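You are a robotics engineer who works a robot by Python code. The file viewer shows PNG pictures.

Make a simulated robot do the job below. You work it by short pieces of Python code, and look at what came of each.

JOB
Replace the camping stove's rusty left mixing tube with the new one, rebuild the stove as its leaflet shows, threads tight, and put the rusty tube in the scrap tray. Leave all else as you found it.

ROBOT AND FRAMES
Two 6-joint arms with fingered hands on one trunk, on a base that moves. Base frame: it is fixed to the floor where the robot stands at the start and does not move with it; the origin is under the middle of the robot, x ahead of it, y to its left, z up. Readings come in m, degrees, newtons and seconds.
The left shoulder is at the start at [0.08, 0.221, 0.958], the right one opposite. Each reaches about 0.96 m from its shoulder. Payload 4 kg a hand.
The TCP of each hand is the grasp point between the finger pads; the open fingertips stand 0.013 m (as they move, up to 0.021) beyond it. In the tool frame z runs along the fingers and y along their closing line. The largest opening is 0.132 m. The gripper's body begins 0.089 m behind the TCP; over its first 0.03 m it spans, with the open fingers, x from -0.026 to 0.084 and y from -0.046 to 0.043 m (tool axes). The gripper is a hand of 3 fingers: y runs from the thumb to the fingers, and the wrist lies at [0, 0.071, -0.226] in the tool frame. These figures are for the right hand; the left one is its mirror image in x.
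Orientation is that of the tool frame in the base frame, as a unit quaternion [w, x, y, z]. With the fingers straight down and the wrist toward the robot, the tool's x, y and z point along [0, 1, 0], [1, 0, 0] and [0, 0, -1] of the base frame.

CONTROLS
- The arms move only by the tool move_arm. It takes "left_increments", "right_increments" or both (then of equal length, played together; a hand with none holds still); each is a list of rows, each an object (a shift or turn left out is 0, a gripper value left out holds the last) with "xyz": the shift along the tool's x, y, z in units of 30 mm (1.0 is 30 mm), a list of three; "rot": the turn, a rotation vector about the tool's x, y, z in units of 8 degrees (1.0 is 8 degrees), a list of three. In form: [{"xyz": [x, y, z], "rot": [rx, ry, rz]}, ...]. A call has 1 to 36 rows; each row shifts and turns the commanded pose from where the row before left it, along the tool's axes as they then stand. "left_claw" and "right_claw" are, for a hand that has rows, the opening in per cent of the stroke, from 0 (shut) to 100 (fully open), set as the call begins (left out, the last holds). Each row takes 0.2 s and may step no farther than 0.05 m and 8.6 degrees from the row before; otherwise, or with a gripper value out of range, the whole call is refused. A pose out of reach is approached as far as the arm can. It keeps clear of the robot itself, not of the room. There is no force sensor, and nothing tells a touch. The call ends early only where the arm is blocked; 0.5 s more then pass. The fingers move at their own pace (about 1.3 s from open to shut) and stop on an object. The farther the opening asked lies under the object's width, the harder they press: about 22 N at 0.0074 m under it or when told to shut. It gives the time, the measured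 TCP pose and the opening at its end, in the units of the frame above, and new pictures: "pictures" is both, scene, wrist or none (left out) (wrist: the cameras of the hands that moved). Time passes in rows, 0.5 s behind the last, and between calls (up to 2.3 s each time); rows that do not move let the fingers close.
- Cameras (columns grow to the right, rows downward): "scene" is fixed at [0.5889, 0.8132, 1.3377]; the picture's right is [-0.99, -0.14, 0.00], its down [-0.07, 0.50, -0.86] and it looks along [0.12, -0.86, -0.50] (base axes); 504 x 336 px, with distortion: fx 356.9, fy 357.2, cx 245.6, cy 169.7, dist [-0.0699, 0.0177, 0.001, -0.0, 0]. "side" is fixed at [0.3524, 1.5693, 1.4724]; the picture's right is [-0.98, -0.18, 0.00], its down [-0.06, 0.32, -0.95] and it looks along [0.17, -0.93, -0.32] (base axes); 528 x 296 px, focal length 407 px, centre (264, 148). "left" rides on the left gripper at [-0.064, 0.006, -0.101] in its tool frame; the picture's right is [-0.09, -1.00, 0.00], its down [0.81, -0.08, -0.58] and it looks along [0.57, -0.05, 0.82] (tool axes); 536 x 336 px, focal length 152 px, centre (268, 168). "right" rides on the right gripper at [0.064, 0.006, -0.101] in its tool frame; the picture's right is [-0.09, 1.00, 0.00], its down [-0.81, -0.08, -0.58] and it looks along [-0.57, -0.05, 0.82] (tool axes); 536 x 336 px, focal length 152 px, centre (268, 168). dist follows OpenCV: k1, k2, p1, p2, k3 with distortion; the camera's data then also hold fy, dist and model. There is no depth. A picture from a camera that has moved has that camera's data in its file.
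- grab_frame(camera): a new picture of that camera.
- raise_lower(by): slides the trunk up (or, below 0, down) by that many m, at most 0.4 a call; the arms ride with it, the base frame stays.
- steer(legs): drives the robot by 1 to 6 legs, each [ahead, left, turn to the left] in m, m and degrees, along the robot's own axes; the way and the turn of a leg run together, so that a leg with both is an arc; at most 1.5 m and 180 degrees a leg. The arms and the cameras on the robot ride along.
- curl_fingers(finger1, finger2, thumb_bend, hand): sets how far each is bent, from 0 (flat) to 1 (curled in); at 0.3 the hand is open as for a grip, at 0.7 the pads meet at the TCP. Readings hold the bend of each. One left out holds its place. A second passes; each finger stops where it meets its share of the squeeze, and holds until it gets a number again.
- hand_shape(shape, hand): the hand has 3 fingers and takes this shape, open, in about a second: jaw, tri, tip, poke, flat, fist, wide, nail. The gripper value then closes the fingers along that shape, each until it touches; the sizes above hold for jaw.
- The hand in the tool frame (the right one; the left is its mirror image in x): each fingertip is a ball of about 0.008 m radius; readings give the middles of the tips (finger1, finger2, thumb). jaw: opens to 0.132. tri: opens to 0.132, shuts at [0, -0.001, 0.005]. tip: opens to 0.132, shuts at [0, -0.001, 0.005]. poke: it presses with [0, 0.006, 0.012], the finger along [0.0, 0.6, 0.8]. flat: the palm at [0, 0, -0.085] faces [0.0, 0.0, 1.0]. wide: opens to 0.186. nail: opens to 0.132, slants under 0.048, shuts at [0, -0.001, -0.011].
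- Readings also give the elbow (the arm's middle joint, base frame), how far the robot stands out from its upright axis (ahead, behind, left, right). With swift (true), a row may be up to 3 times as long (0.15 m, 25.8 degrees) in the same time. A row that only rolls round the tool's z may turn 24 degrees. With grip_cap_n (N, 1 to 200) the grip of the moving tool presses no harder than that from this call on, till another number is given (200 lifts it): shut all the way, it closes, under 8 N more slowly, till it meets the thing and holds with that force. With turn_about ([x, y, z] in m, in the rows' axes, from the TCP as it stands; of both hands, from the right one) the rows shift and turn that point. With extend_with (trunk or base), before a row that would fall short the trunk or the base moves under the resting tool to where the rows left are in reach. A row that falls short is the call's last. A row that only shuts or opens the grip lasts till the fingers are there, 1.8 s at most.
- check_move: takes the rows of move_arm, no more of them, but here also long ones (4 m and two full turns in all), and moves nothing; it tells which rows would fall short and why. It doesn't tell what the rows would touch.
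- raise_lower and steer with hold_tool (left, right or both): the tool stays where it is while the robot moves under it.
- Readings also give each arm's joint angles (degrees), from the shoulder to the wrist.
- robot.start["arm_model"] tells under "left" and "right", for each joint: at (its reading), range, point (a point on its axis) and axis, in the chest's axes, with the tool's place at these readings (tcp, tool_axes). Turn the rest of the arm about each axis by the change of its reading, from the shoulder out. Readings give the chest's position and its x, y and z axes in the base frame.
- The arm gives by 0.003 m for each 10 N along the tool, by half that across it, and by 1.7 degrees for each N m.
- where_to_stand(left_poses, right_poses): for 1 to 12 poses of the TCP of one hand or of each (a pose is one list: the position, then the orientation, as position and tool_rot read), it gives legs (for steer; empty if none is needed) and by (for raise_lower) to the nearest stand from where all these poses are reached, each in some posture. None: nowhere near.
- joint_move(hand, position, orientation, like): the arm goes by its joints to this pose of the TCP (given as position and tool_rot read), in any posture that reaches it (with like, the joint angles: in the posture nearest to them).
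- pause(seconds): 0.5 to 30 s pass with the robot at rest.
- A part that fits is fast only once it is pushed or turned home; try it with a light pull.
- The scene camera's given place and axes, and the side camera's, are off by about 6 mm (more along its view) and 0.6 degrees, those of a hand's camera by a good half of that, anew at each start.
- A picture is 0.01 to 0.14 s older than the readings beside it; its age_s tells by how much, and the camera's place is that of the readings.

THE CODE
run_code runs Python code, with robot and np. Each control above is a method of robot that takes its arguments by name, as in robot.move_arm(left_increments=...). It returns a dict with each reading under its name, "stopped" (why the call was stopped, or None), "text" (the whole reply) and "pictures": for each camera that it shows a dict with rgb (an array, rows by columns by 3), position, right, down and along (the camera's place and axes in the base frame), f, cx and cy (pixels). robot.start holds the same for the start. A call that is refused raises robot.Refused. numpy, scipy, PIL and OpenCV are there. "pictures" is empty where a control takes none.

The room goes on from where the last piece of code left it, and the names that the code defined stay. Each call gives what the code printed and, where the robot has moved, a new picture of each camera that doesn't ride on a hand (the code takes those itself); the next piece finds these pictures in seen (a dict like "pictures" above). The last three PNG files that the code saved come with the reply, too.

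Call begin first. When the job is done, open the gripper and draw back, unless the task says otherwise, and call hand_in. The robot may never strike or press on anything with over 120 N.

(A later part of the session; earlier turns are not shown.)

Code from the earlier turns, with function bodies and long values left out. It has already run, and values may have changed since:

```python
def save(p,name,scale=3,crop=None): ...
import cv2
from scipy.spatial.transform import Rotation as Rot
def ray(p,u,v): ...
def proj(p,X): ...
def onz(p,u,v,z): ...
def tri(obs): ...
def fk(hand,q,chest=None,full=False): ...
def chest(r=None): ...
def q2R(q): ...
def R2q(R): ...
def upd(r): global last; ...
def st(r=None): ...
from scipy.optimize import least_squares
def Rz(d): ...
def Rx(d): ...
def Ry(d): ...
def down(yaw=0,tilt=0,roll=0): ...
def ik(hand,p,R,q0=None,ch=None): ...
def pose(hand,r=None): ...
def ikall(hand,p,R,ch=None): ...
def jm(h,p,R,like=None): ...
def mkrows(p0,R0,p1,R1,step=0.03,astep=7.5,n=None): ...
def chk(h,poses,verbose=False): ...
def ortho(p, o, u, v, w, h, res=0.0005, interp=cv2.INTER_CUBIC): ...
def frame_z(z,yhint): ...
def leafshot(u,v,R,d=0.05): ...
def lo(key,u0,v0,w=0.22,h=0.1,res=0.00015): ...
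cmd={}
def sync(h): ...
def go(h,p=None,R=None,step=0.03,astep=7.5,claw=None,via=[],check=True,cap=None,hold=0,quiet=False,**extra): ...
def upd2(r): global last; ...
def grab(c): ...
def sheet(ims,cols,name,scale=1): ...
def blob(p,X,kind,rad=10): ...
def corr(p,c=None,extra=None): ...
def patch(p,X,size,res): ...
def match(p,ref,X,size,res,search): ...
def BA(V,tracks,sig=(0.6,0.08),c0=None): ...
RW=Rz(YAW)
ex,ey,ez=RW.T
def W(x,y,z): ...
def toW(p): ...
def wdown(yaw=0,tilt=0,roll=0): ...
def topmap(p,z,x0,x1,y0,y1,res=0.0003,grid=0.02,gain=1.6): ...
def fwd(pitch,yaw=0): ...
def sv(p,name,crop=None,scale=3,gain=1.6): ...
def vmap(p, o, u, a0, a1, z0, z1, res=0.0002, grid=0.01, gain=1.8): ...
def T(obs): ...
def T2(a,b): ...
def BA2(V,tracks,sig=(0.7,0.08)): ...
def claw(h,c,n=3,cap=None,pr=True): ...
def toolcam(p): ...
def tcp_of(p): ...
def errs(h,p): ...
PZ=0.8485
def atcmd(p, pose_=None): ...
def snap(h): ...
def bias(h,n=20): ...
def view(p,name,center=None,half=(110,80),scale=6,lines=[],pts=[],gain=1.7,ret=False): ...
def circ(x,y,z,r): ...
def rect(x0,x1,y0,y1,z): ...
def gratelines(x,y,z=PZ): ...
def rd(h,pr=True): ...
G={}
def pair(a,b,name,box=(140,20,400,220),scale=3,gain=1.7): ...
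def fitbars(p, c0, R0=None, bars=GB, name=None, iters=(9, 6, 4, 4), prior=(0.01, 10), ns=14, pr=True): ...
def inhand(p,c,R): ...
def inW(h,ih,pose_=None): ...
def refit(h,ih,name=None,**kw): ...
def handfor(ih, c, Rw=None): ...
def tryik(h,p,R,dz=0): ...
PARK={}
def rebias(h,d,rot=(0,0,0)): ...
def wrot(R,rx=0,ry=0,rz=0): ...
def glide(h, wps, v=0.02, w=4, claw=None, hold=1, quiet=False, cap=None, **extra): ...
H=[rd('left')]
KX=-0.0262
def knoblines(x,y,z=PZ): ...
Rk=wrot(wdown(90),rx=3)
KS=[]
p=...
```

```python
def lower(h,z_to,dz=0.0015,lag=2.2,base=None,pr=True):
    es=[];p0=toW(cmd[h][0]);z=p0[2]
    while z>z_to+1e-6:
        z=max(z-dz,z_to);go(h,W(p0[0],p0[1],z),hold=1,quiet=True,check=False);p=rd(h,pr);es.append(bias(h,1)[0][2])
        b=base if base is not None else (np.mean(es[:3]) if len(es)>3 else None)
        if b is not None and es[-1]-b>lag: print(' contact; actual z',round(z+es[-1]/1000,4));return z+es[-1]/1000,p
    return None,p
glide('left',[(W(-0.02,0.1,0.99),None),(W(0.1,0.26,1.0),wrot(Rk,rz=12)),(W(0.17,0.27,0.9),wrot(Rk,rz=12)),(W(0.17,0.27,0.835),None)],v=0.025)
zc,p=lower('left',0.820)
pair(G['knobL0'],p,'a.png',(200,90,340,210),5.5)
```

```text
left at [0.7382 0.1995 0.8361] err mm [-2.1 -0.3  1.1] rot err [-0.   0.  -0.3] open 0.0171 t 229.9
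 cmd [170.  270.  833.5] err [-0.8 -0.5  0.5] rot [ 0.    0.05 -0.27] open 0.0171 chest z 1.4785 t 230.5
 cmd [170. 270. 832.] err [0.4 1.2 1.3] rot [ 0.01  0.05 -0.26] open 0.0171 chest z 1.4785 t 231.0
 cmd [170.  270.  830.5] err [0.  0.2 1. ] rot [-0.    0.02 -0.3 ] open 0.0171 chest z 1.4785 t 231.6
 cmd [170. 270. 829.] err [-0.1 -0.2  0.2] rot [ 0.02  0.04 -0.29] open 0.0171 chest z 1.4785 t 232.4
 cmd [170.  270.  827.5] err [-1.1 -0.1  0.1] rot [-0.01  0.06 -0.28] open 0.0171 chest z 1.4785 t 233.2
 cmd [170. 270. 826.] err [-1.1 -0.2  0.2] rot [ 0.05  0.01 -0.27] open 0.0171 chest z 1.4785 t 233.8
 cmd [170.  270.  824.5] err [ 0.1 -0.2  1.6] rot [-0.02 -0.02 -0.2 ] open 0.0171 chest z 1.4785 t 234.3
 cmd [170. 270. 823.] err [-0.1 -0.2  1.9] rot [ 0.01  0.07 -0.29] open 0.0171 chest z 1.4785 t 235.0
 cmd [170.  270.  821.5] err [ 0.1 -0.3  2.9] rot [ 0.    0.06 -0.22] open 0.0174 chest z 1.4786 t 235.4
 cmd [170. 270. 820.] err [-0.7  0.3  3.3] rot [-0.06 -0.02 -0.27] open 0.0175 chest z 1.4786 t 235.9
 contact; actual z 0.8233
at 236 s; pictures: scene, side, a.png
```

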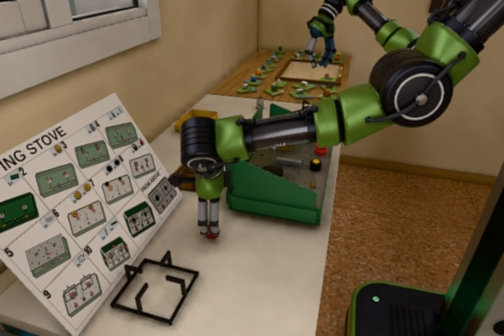

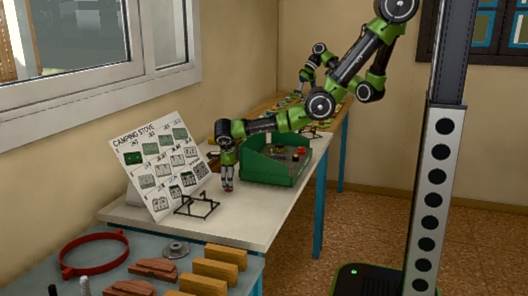

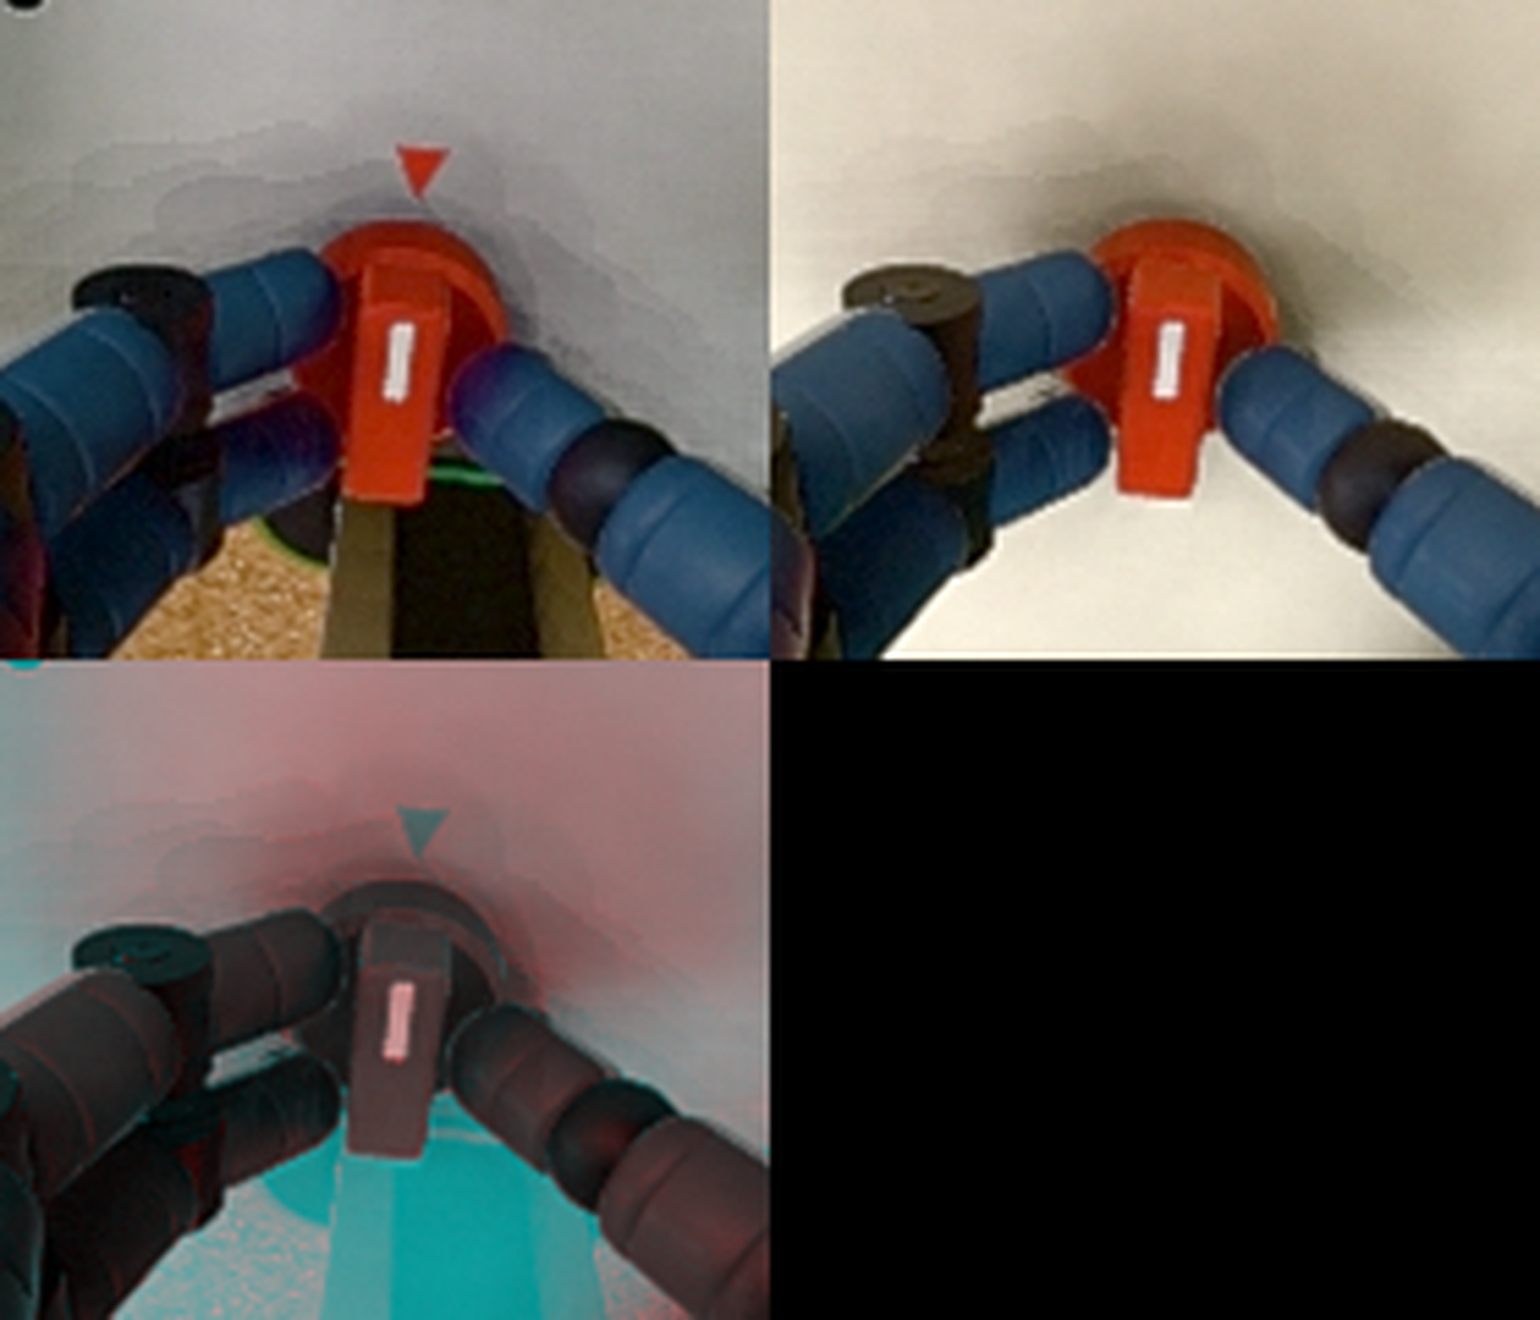

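```python
go('left',W(0.17,0.27,0.8235),hold=1,quiet=True)
claw('left',24);PARK['knobL']=cmd['left'];G['knobL_park']=rd('left')
glide('left',[(W(0.17,0.27,0.9),None),(W(0.1,0.34,1.02),wdown(130))],v=0.025)
RkR=wrot(wdown(-90),rx=-3)
glide('right',[(W(0.0,-0.2,1.02),wdown(-110)),(W(-0.0255,-0.09,0.98),RkR),(W(-0.0255,-0.09,0.895),RkR)],claw=24,hold=2);p=rd('right')
view(p,'a.png',W(-0.0255,-0.09,0.87),(70,55),10,knoblines(-0.0255,-0.09))
go('right',W(-0.0255,-0.09,0.8755),step=0.004,hold=2,quiet=True);p=rd('right')
view(p,'b.png',W(-0.0255,-0.09,0.87),(70,55),10,knoblines(-0.0255,-0.09))
```

```text
left claw 24 open 0.0323 tips [[-11.9, 23.9, 4.6], [11.9, 23.2, 4.8], [-0.5, -25.0, 4.5]] bend [0.6, 0.6, 0.61] t 238.0
 cmd [170.  270.  823.5] err [-1.1 -0.2  0. ] rot [ 0.04  0.04 -0.21] open 0.0323 chest z 1.4777 t 238.0
left at [0.6804 0.2791 1.0207] err mm [-0.6 -0.   0.7] rot err [ 0.   0.  -0.2] open 0.0323 t 241.3
right at [ 0.496  -0.1269  0.8956] err mm [0.7 1.6 0.6] rot err [ 0.   0.1 -0. ] open 0.0319 t 247.0
 cmd [-25.5 -90.  895. ] err [-0.6  1.6  0.3] rot [-0.02  0.06 -0.05] open 0.0319 chest z 1.4787 t 247.0
a.png crop 198 93 scale 10
 cmd [-25.5 -90.  875.5] err [-0.4  1.2 -0.2] rot [-0.    0.07 -0.06] open 0.0319 chest z 1.4787 t 248.5
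b.png crop 198 105 scale 10
at 249 s; pictures: scene, side, a.png, b.png
```

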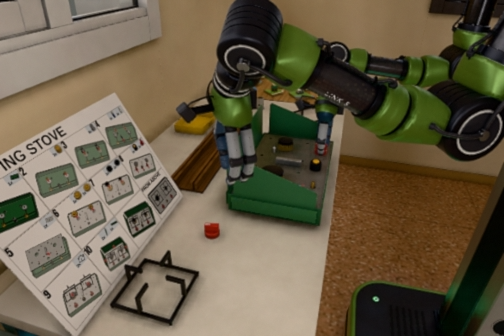

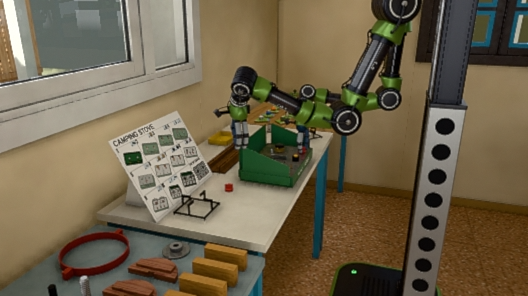

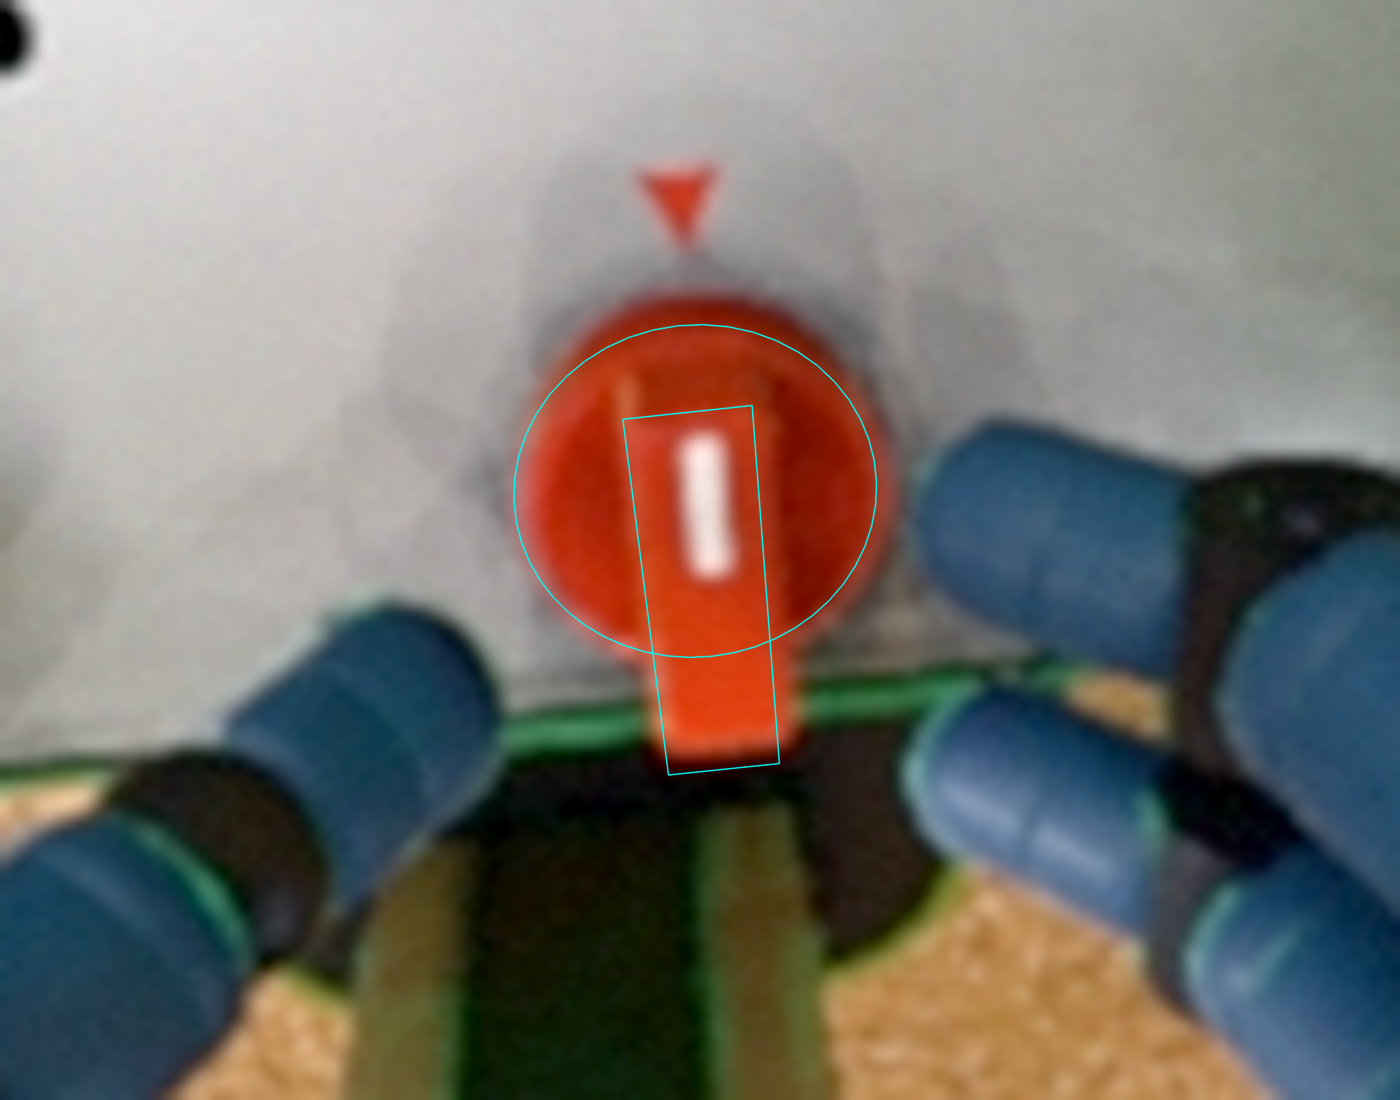

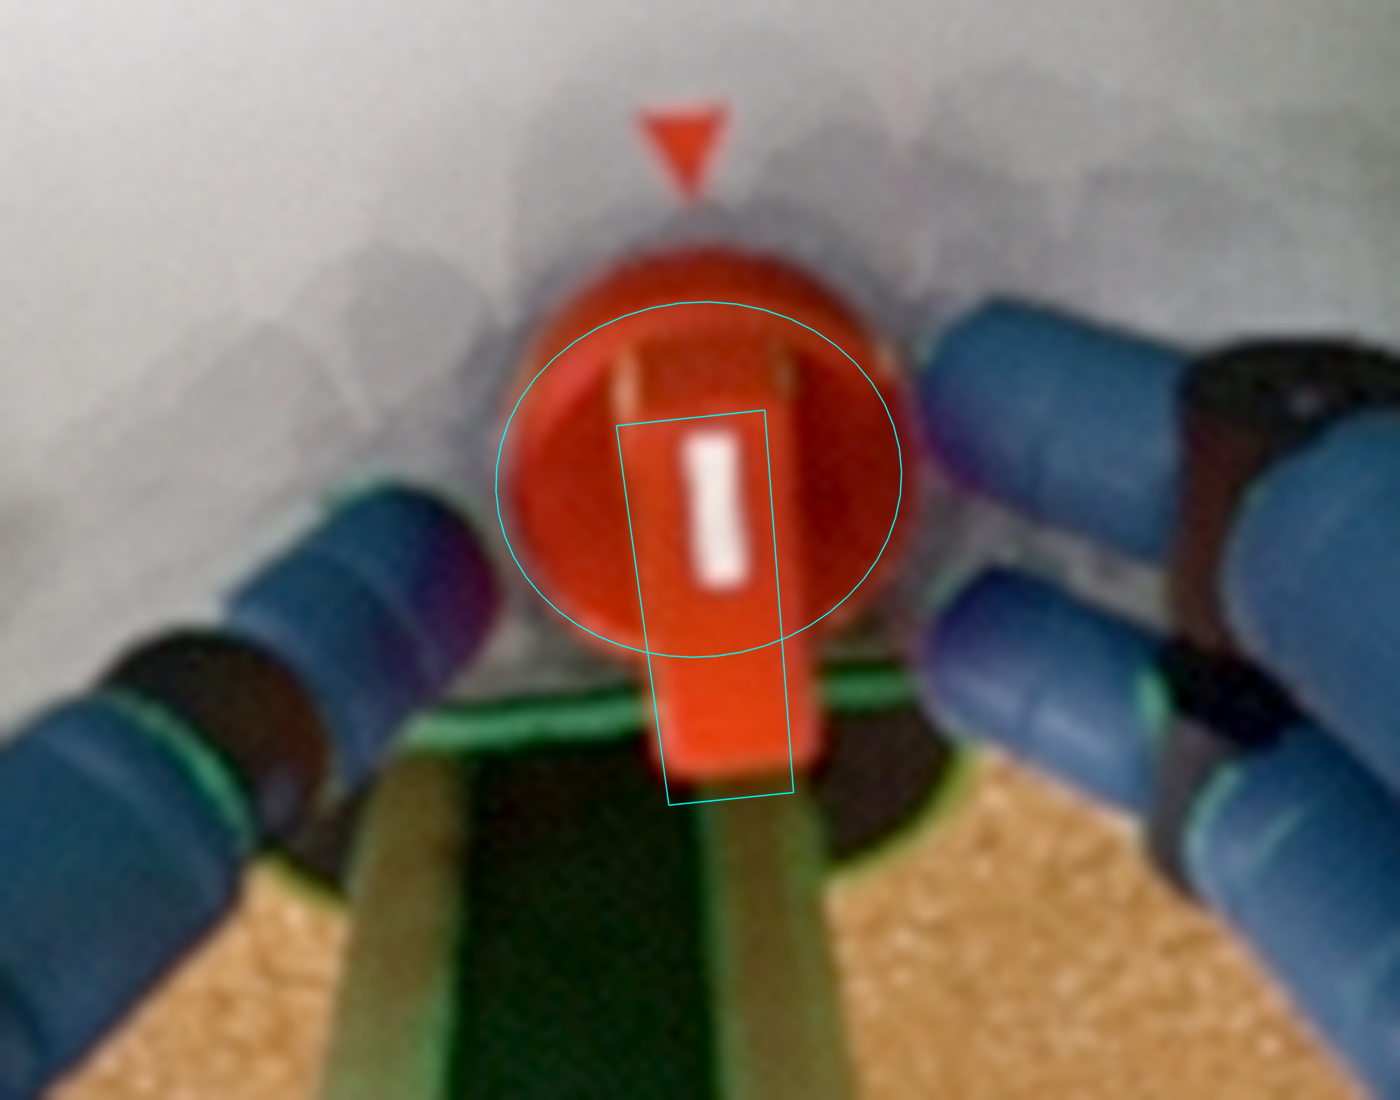

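```python
go('right',W(-0.0255,-0.0912,0.876),hold=1,quiet=True);G['knobR_open']=rd('right')
claw('right',0,4);G['knobR0']=rd('right');KSR=[]
for z in (0.880,0.884,0.890,0.896,0.91,0.93):
    go('right',W(-0.0255,-0.0912,z),step=0.002,hold=1,quiet=True);p=rd('right');KSR.append(p)
print((p['tips']*1000).round(1).tolist())
pair(G['knobR0'],p,'a.png',(200,90,340,210),5.5)
```

```text
cmd [-25.5 -91.2 876. ] err [-0.2  1.6 -0.2] rot [-0.02  0.05 -0.07] open 0.0319 chest z 1.4787 t 249.0
right claw 0 open 0.0161 tips [[11.8, 16.0, 5.8], [-12.0, 14.1, 5.8], [0.4, -17.0, 3.7]] bend [0.65, 0.66, 0.64] t 251.3
 cmd [-25.5 -91.2 876. ] err [-1.5  1.5  0.1] rot [0.11 0.12 0.07] open 0.0161 chest z 1.4787 t 251.3
 cmd [-25.5 -91.2 880. ] err [-0.4  1.  -3.9] rot [0.04 0.25 0.05] open 0.0158 chest z 1.4786 t 252.5
 cmd [-25.5 -91.2 884. ] err [-0.2  1.1 -0.5] rot [ 0.07  0.08 -0.09] open 0.0164 chest z 1.4787 t 253.3
 cmd [-25.5 -91.2 890. ] err [-0.9  1.  -1.2] rot [-0.03  0.09 -0.01] open 0.0164 chest z 1.4787 t 254.4
 cmd [-25.5 -91.2 896. ] err [-0.3  1.   0.2] rot [ 0.    0.09 -0.02] open 0.0164 chest z 1.4787 t 255.4
 cmd [-25.5 -91.2 910. ] err [ 0.7  1.1 -0.3] rot [-0.04  0.11 -0.05] open 0.0164 chest z 1.4787 t 257.2
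 cmd [-25.5 -91.2 930. ] err [0.2 0.7 0.1] rot [-0.02  0.09 -0.02] open 0.0164 chest z 1.4787 t 259.7
[[11.7, 15.0, 5.8], [-12.7, 13.5, 6.1], [0.4, -17.0, 3.7]]
at 260 s; pictures: scene, side, a.png
```

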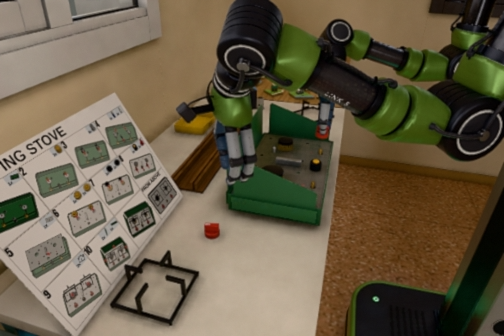

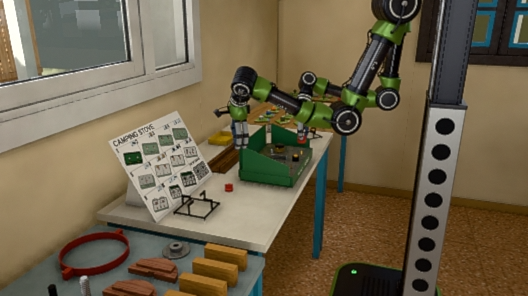

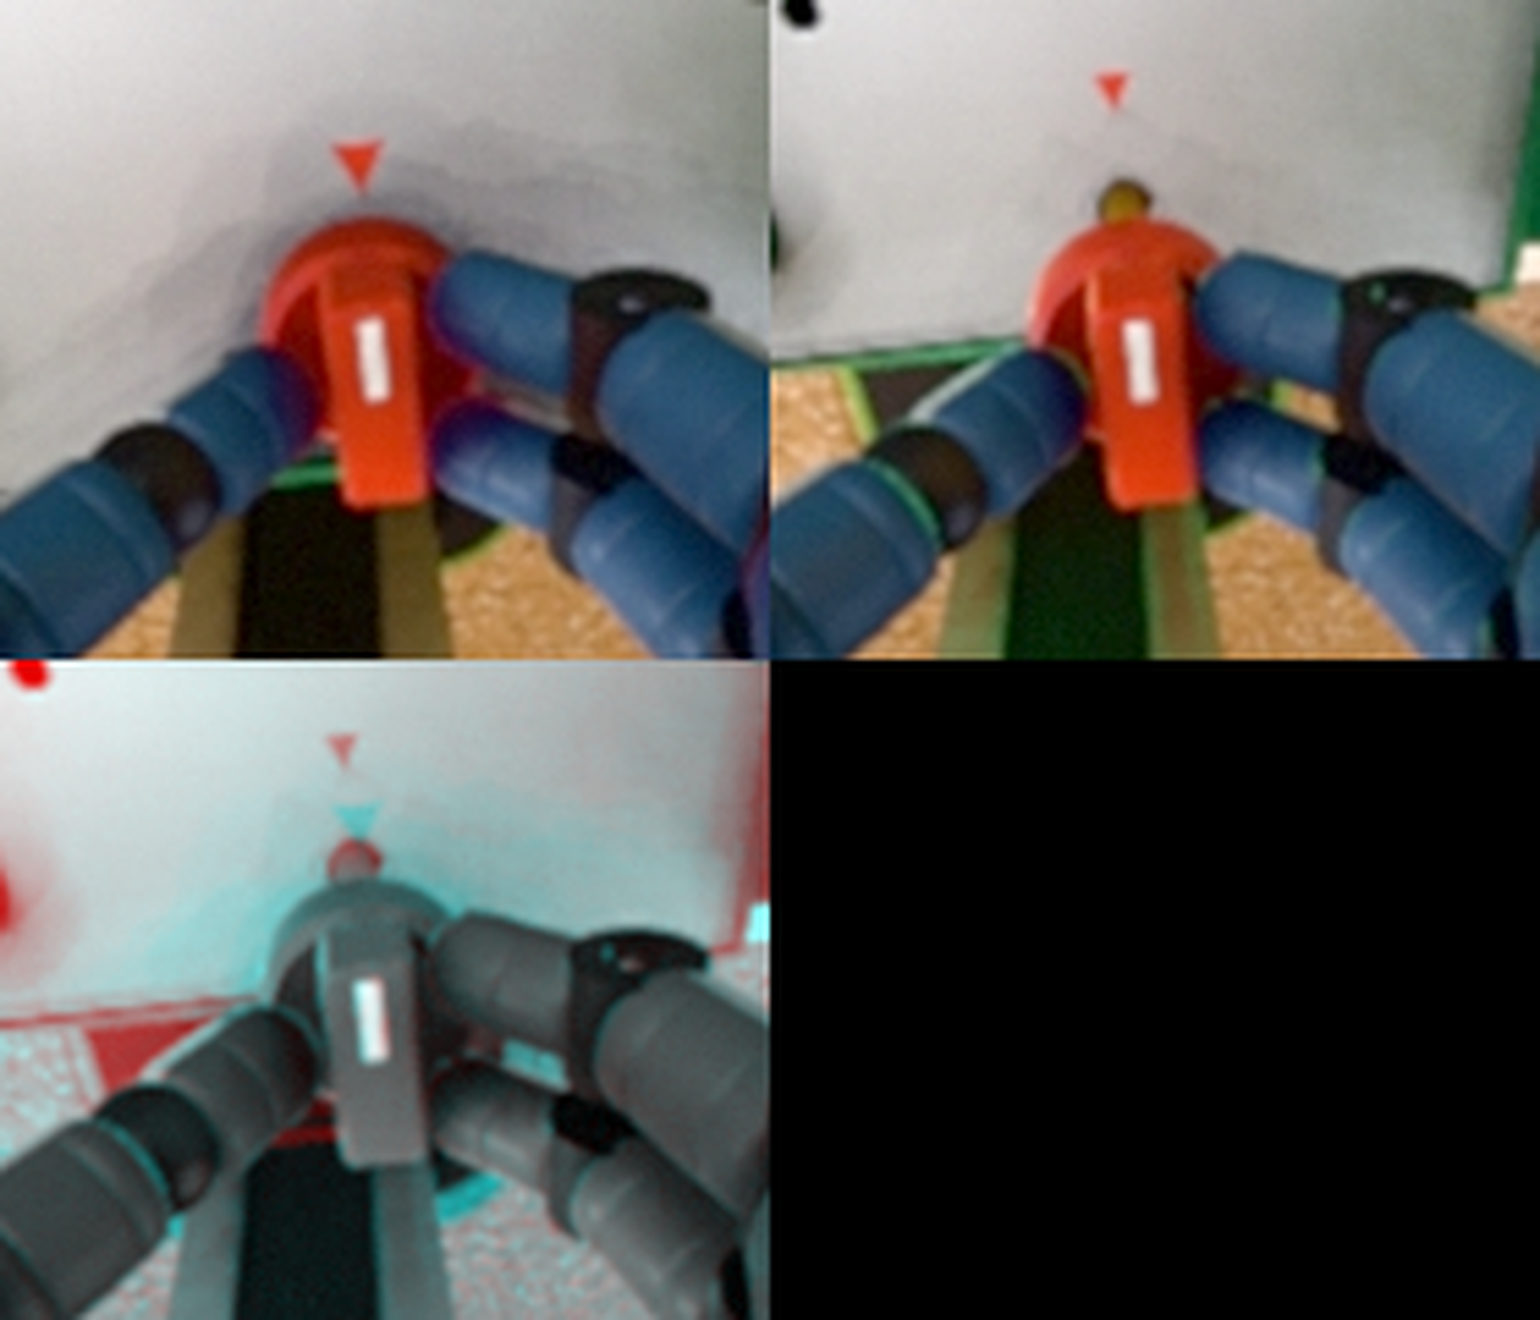

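```python
glide('right',[(W(-0.0255,-0.1,0.985),None),(W(-0.02,-0.27,0.985),wrot(RkR,rz=-25)),(W(-0.02,-0.28,0.833),None)],v=0.025)
zc,p=lower('right',0.8225,lag=1.8)
go('right',W(-0.02,-0.28,0.8245),hold=1,quiet=True)
claw('right',24);PARK['knobR']=cmd['right'];G['knobR_park']=rd('right')
glide('right',[(W(-0.02,-0.28,0.92),None),(W(0.03,-0.38,1.02),wdown(-135))],v=0.025)
IX=-0.0213
for yaw in (60,70,80,140,150,160): print(yaw,[q.round(0).tolist() for q in ikall('left',W(IX,0,0.865),wdown(yaw))])
for yaw in (-60,-70,-80,-140,-150,-160): print(yaw,[q.round(0).tolist() for q in ikall('right',W(IX,0,0.865),wdown(yaw))])
```

```text
right at [ 0.4739 -0.3175  0.8318] err mm [ 0.4 -0.2 -1.2] rot err [0.1 0.2 0.1] open 0.0164 t 263.9
 cmd [ -20.  -280.   831.5] err [-0.   1.  -0.3] rot [-0.07  0.21  0.11] open 0.0164 chest z 1.4787 t 264.5
 cmd [ -20. -280.  830.] err [-0.3  0.3  0.6] rot [-0.06  0.16  0.09] open 0.0164 chest z 1.4787 t 265.0
 cmd [ -20.  -280.   828.5] err [-0.3 -0.1 -0.2] rot [-0.04  0.18  0.1 ] open 0.0164 chest z 1.4787 t 265.8
 cmd [ -20. -280.  827.] err [ 0.4  0.  -0.6] rot [-0.11  0.18  0.1 ] open 0.0164 chest z 1.4787 t 266.4
 cmd [ -20.  -280.   825.5] err [0.1 0.5 0.2] rot [-0.02  0.19  0.11] open 0.0164 chest z 1.4787 t 267.0
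 cmd [ -20. -280.  824.] err [-0.6  1.   0.9] rot [0.06 0.23 0.04] open 0.0164 chest z 1.4787 t 267.5
 cmd [ -20.  -280.   822.5] err [-0.7  1.   2.2] rot [0.05 0.22 0.04] open 0.0167 chest z 1.4781 t 268.1
 contact; actual z 0.8247
right claw 24 open 0.0308 tips [[12.3, 23.8, 5.2], [-12.5, 24.1, 5.1], [-0.2, -25.2, 5.3]] bend [0.6, 0.6, 0.61] t 269.9
 cmd [ -20.  -280.   824.5] err [-0.8  1.1  0.7] rot [0.05 0.18 0.1 ] open 0.0308 chest z 1.478 t 269.9
right at [ 0.5094 -0.4236  1.0184] err mm [ 0.7 -0.2 -1.6] rot err [ 0.2  0.1 -0.1] open 0.0305 t 273.0
60 [[-22.0, 4.0, 0.0, 89.0, 40.0, -98.0, 86.0], [-22.0, 4.0, 0.0, 89.0, -140.0, 98.0, -94.0]]
70 [[-22.0, 3.0, 0.0, 91.0, 40.0, -92.0, 94.0], [-22.0, 3.0, 0.0, 91.0, -140.0, 92.0, -86.0]]
80 [[-22.0, 1.0, 0.0, 93.0, 39.0, -86.0, 102.0], [-22.0, 1.0, 0.0, 93.0, -141.0, 86.0, -78.0]]
140 [[-31.0, -7.0, 0.0, 101.0, 8.0, -55.0, 168.0]]
150 []
160 [[-35.0, -7.0, 0.0, 101.0, -11.0, -56.0, -163.0]]
-60 [[-23.0, 5.0, 0.0, 89.0, 40.0, -97.0, 87.0], [-23.0, 5.0, 0.0, 89.0, -140.0, 97.0, -93.0]]
-70 [[-23.0, 3.0, 0.0, 91.0, 40.0, -91.0, 95.0], [-23.0, 3.0, 0.0, 91.0, -140.0, 91.0, -85.0]]
-80 [[-24.0, 1.0, 0.0, 93.0, 39.0, -84.0, 103.0], [-24.0, 1.0, 0.0, 93.0, -141.0, 84.0, -77.0]]
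-140 [[-32.0, -6.0, 0.0, 101.0, 6.0, -55.0, 170.0]]
-150 []
-160 [[-36.0, -6.0, 0.0, 101.0, -12.0, -56.0, -160.0]]
at 273 s; pictures: scene, side
```

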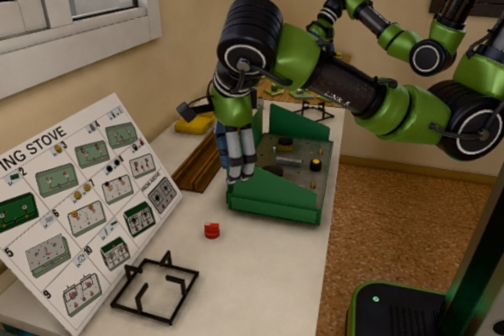

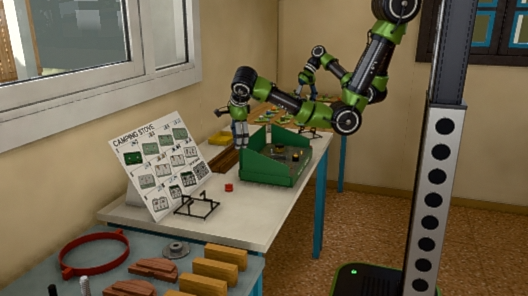

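```python
def spot(p,X,kind,r=0.004,res=0.00025,half=0.009):
    # centroid of a dark hole or a red mark on the level plane through X; gives the pixel
    q=corr(p);im=ortho(q,np.array(X)-half*ex-half*ey,ey,ex,2*half+res/2,2*half+res/2,res,cv2.INTER_LINEAR).astype(float)
    uv=proj(q,X)[0]
    if (im.sum(2)==0).mean()>0.15 or not(4<uv[0]<532 and 4<uv[1]<332): return None
    w=-im[...,2]-im[...,1]*0.5 if kind=='dark' else im[...,0]-np.maximum(im[...,1],im[...,2])
    w=cv2.GaussianBlur(w,(0,0),1);bg=np.median(w);mx=np.percentile(w,98.5 if kind=='red' else 93)
    if mx-bg<(25 if kind=='red' else 20): return None
    m=(w>(bg+mx)/2).astype(np.uint8);n,lab,stt,cen=cv2.connectedComponentsWithStats(m);best=None
    for k in range(1,n):
        a=stt[k,4]*res*res;x,y,ww,hh=stt[k,:4]
        if x==0 or y==0 or x+ww>=m.shape[1] or y+hh>=m.shape[0]: continue
        if (kind=='dark' and 0.6<a/(np.pi*r*r)<1.4 and 0.75<ww/hh<1.33) or (kind=='red' and 1e-5<a<4e-5): best=cen[k]
    if best is None: return None
    return proj(q,np.array(X)+(best[1]*res-half)*ex+(best[0]*res-half)*ey)[0]
FEAT=[('dark',x,y) for x in(0.019,0.133) for y in(0.147,0.033,-0.033,-0.147)]+[('red',-0.001,0.09),('red',-0.001,-0.09)]
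for p in H:
    print([ (toW(onz(corr(p),*uv,PZ))[:2]*1000).round(1).tolist() if uv is not None else None for uv in [spot(p,W(x,y,PZ),k) for k,x,y in FEAT]])
glide('left',[(W(0.0,0.1,1.0),wdown(90)),(W(IX,0,0.93),wdown(70)),(W(IX,0,0.90),wdown(55))],claw=32,v=0.025,w=6,hold=2);p=rd('left')
print([ (toW(onz(corr(p),*uv,PZ))[:2]*1000).round(1).tolist() if uv is not None else None for uv in [spot(p,W(x,y,PZ),k) for k,x,y in FEAT]])
view(p,'a.png',W(IX,0,0.87),(70,55),10,[circ(IX,0,0.872,0.009),circ(IX,0,0.869,0.0142),circ(IX,0,PZ,0.0142)],gain=2.5)
```

```text
[[18.8, 147.8], [18.8, 33.3], [18.9, -32.8], [19.2, -147.1], None, None, None, None, [-1.3, 90.4], [-1.0, -90.5]]
[[18.2, 147.3], [18.3, 33.0], [18.2, -33.2], [18.1, -146.8], None, None, None, None, [-1.7, 90.0], [-1.8, -90.6]]
[[18.9, 147.8], [19.0, 33.3], [19.2, -32.8], [19.1, -147.0], None, None, None, None, [-0.9, 90.7], [-0.9, -90.1]]
left at [ 0.5111 -0.0413  0.9015] err mm [-1.2 -1.3  1.5] rot err [ 0.3  0.1 -0.1] open 0.0418 t 277.6
 cmd [-21.3  -0.  900. ] err [-1.6 -2.3  1.5] rot [ 0.21  0.16 -0.09] open 0.0418 chest z 1.4779 t 277.6
[None, [18.0, 31.8], [18.1, -34.4], None, [132.4, 146.1], None, None, None, None, [-1.9, -91.9]]
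a.png crop 196 89 scale 10
at 278 s; pictures: scene, side, a.png
```

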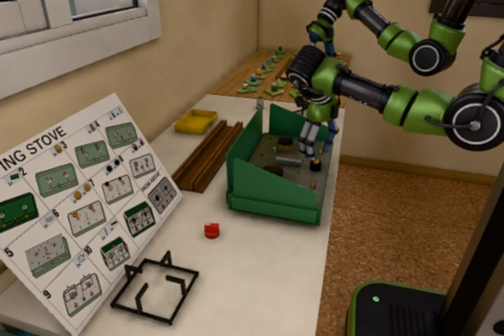

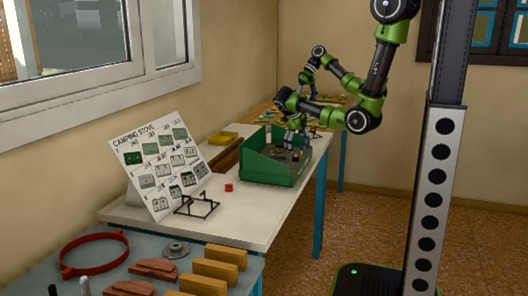

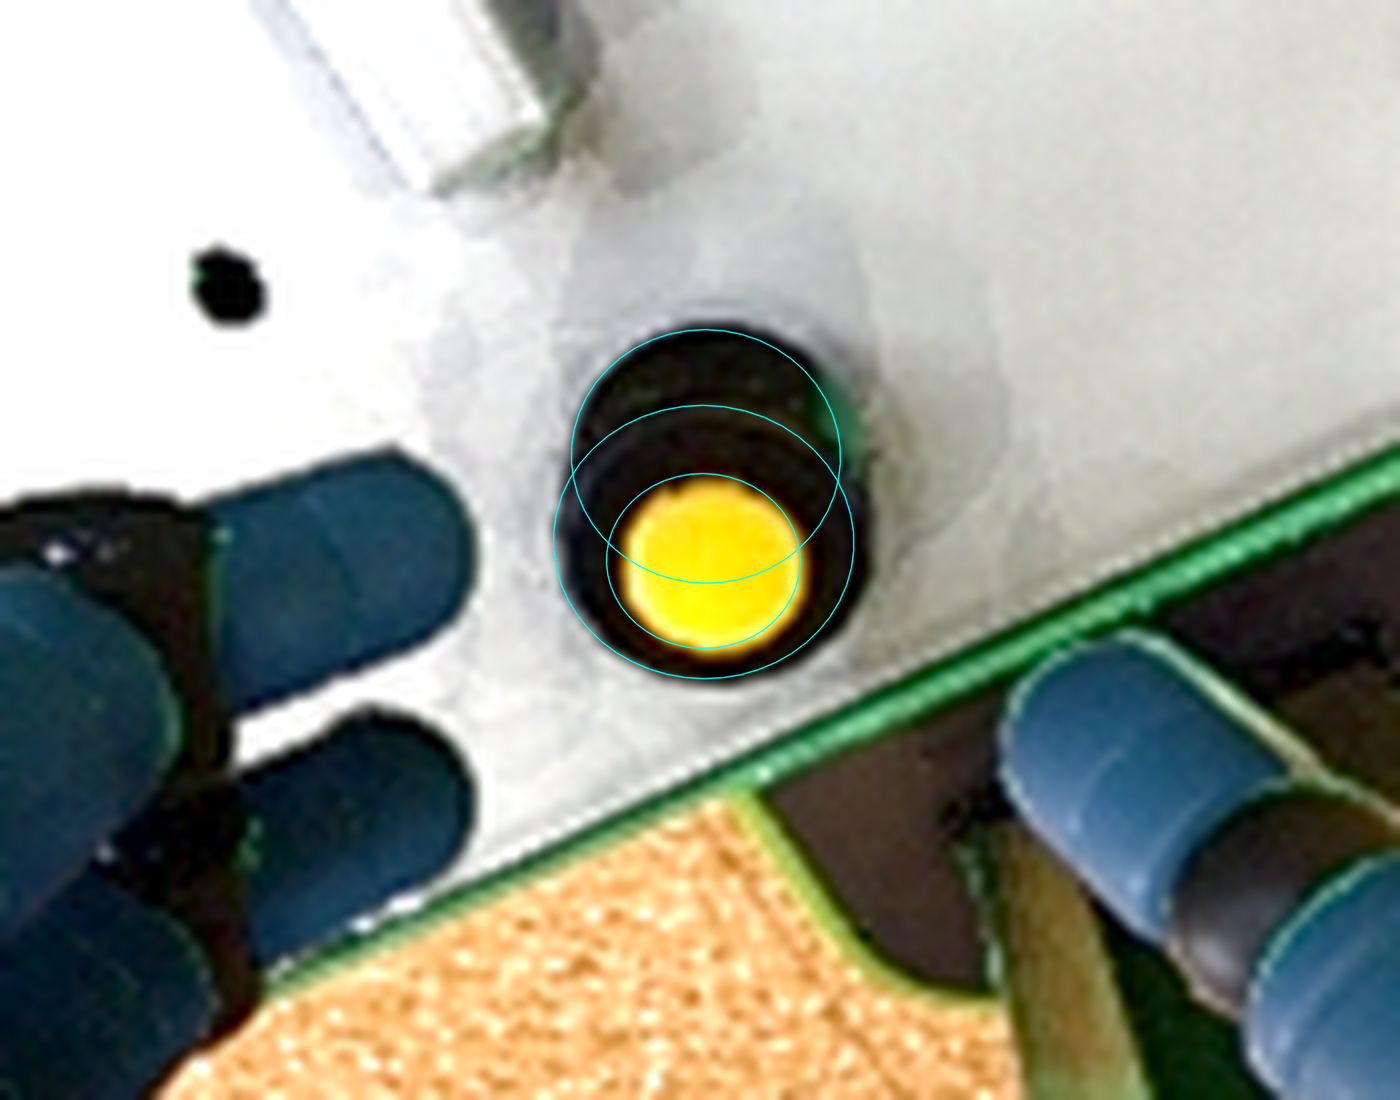

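```python
PZ=0.849
FEAT=[('dark',x,y) for x in(0.019,0.133) for y in(0.147,0.033,-0.033,-0.147)]+[('red',-0.001,0.0901),('red',-0.001,-0.0901)]
def locate(p,pr=True,feat=None):
    # camera refined on the plate's holes and marks; q['tcp'] is the hand's pose against the stove
    q0=corr(p);obs=[]
    for k,x,y in (feat or FEAT):
        uv=spot(q0,W(x,y,PZ),k)
        if uv is not None: obs.append((W(x,y,PZ),uv))
    M0=np.stack([q0['right'],q0['down'],q0['along']],1)
    def cam(x):
        q=dict(q0);q['position']=q0['position']+RW@x[:3]/1000;q['right'],q['down'],q['along']=(Rot.from_rotvec(RW@np.radians(x[3:])).as_matrix()@M0).T;return q
    x=np.zeros(6)
    if obs:
        X=np.array([o[0] for o in obs]);U=np.array([o[1] for o in obs])
        s=least_squares(lambda x:np.r_[((proj(cam(x),X)-U)/0.2).ravel(),x[:3]/1.0,x[3:]/0.1],x,loss='soft_l1');x=s.x
    q=cam(x);t,R=tcp_of(p);dR=Rot.from_rotvec(RW@np.radians(x[3:])).as_matrix()
    q['tcp']=(q['position']+dR@(t-q0['position']),dR@R);q['n']=len(obs)
    if pr: print('  loc n',len(obs),'tcp',(toW(q['tcp'][0])*1000).round(1),'shift',x.round(2),'res',np.abs(s.fun[:-6]*0.2).max().round(2) if obs else None)
    return q
def servo(h,tgt,R=None,n=3,tol=0.5,axes=(1,1,1)):
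    tgt=np.array(tgt,float)
    for i in range(n+1):
        p=snap(h);q=locate(p,False);d=(tgt-toW(q['tcp'][0]))*np.array(axes)
        print('  servo n',q['n'],'off mm',(d*1000).round(1))
        if np.abs(d).max()*1000<tol or i==n: return q
        go(h,cmd[h][0]+RW@d,R,hold=1,quiet=True,check=False)
q=locate(p)
view(q,'a.png',W(IX,0,0.87),(70,55),10,[circ(IX,0,0.872,0.009),circ(IX,0,0.869,0.0142),circ(IX,0,PZ,0.0142)],gain=2.0)
def yel(q,z=0.872):
    uv=blob(q,W(IX,0,z),'yellow',16);return uv
for pp in H+[p]:
    q=locate(pp,False);print((toW(onz(q,*yel(q),0.8723))*1000).round(1))
print(T([(locate(pp,False),*yel(locate(pp,False))) for pp in H+[p]]))
```

```text
loc n 4 tcp [-22.6  -1.8 901.4] shift [ 0.74  1.33 -0.16  0.05 -0.03 -0.03] res 0.11
a.png crop 198 89 scale 10
[-21.3   0.5 872.3]
[-21.4   0.7 872.3]
[-21.4   0.9 872.3]
[-21.2   0.8 872.3]
(array([-21.1,   0.7, 872.7]), [0.0001, 0.0001, 0.0001, 0.0001])
at 278 s; pictures: a.png
```

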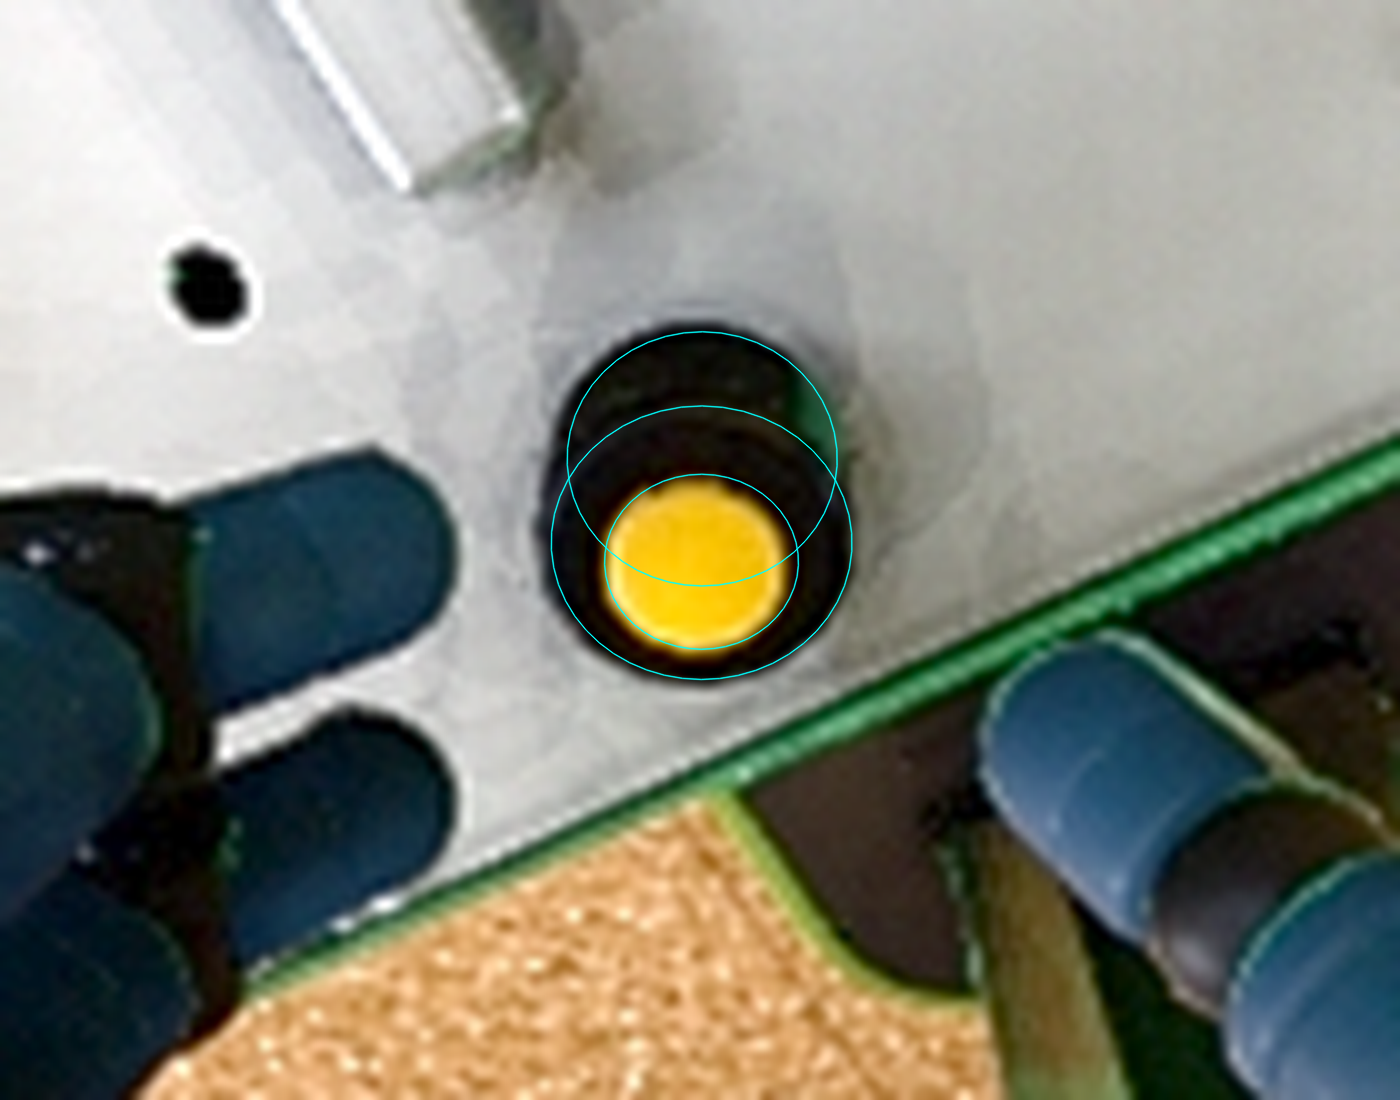

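```python
IX,IY=-0.0211,0.0007
go('left',W(IX+0.001,IY+0.0015,0.864),step=0.005,hold=2,quiet=True)
q=servo('left',[IX,IY,0.865]);G['ign_open']=q
def ytop(q):
    # height of the yellow button, taken to stay on the cap's axis
    uv=blob(q,W(IX,IY,0.874),'yellow',22);o,d=ray(q,*uv);o=toW(o);d=RW.T@d
    t=((np.array([IX,IY])-o[:2])@d[:2])/(d[:2]@d[:2]);X=o+t*d;return round(X[2]*1000,1),((X[:2]-[IX,IY])*1000).round(1)
print(ytop(q))
claw('left',0,4);q=locate(rd('left'));G['ign0']=q;print(ytop(q))
view(q,'a.png',W(IX,0,0.87),(90,70),8,gain=2.0)
c0=cmd['left'][0].copy()
for dz in(0.002,0.004):
    go('left',c0+[0,0,dz],hold=1,quiet=True);q=locate(rd('left'));print(ytop(q))
go('left',c0+[0,0,0.001],hold=1,quiet=True)
```

```text
servo n 4 off mm [-0.4 -0.9 -0.8]
  servo n 3 off mm [-0.6  0.2 -0.2]
  servo n 3 off mm [-0.  -0.2  0.4]
(np.float64(872.4), array([0.1, 0.2]))
left claw 0 open 0.0234 tips [[-11.8, 19.2, 5.3], [11.6, 17.3, 5.3], [0.8, -19.8, 3.9]] bend [0.64, 0.65, 0.63] t 282.7
 cmd [-21.1   1.6 863. ] err [-1.5 -1.   0.7] rot [ 0.23  0.23 -0.19] open 0.0234 chest z 1.4779 t 282.7
  loc n 4 tcp [-22.6   0.2 863.1] shift [-0.24 -0.62 -0.26 -0.    0.   -0.03] res 0.19
(np.float64(872.2), array([-0. , -0.1]))
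a.png crop 180 96 scale 8
 cmd [-21.1   1.6 865. ] err [-1.5 -0.9 -1. ] rot [ 0.26  0.31 -0.19] open 0.0234 chest z 1.4778 t 283.2
  loc n 4 tcp [-22.7   0.3 863.4] shift [-0.29 -0.62 -0.21  0.01  0.   -0.05] res 0.07
(np.float64(872.4), array([-0.1, -0.1]))
 cmd [-21.1   1.6 867. ] err [-1.3 -1.3 -3.5] rot [ 0.31  0.33 -0.15] open 0.0232 chest z 1.4777 t 283.7
  loc n 4 tcp [-22.9   0.4 863.9] shift [-1.22  0.23  0.25  0.03  0.01 -0.09] res 0.11
(np.float64(872.4), array([-0., -0.]))
at 285 s; pictures: scene, side, a.png
```

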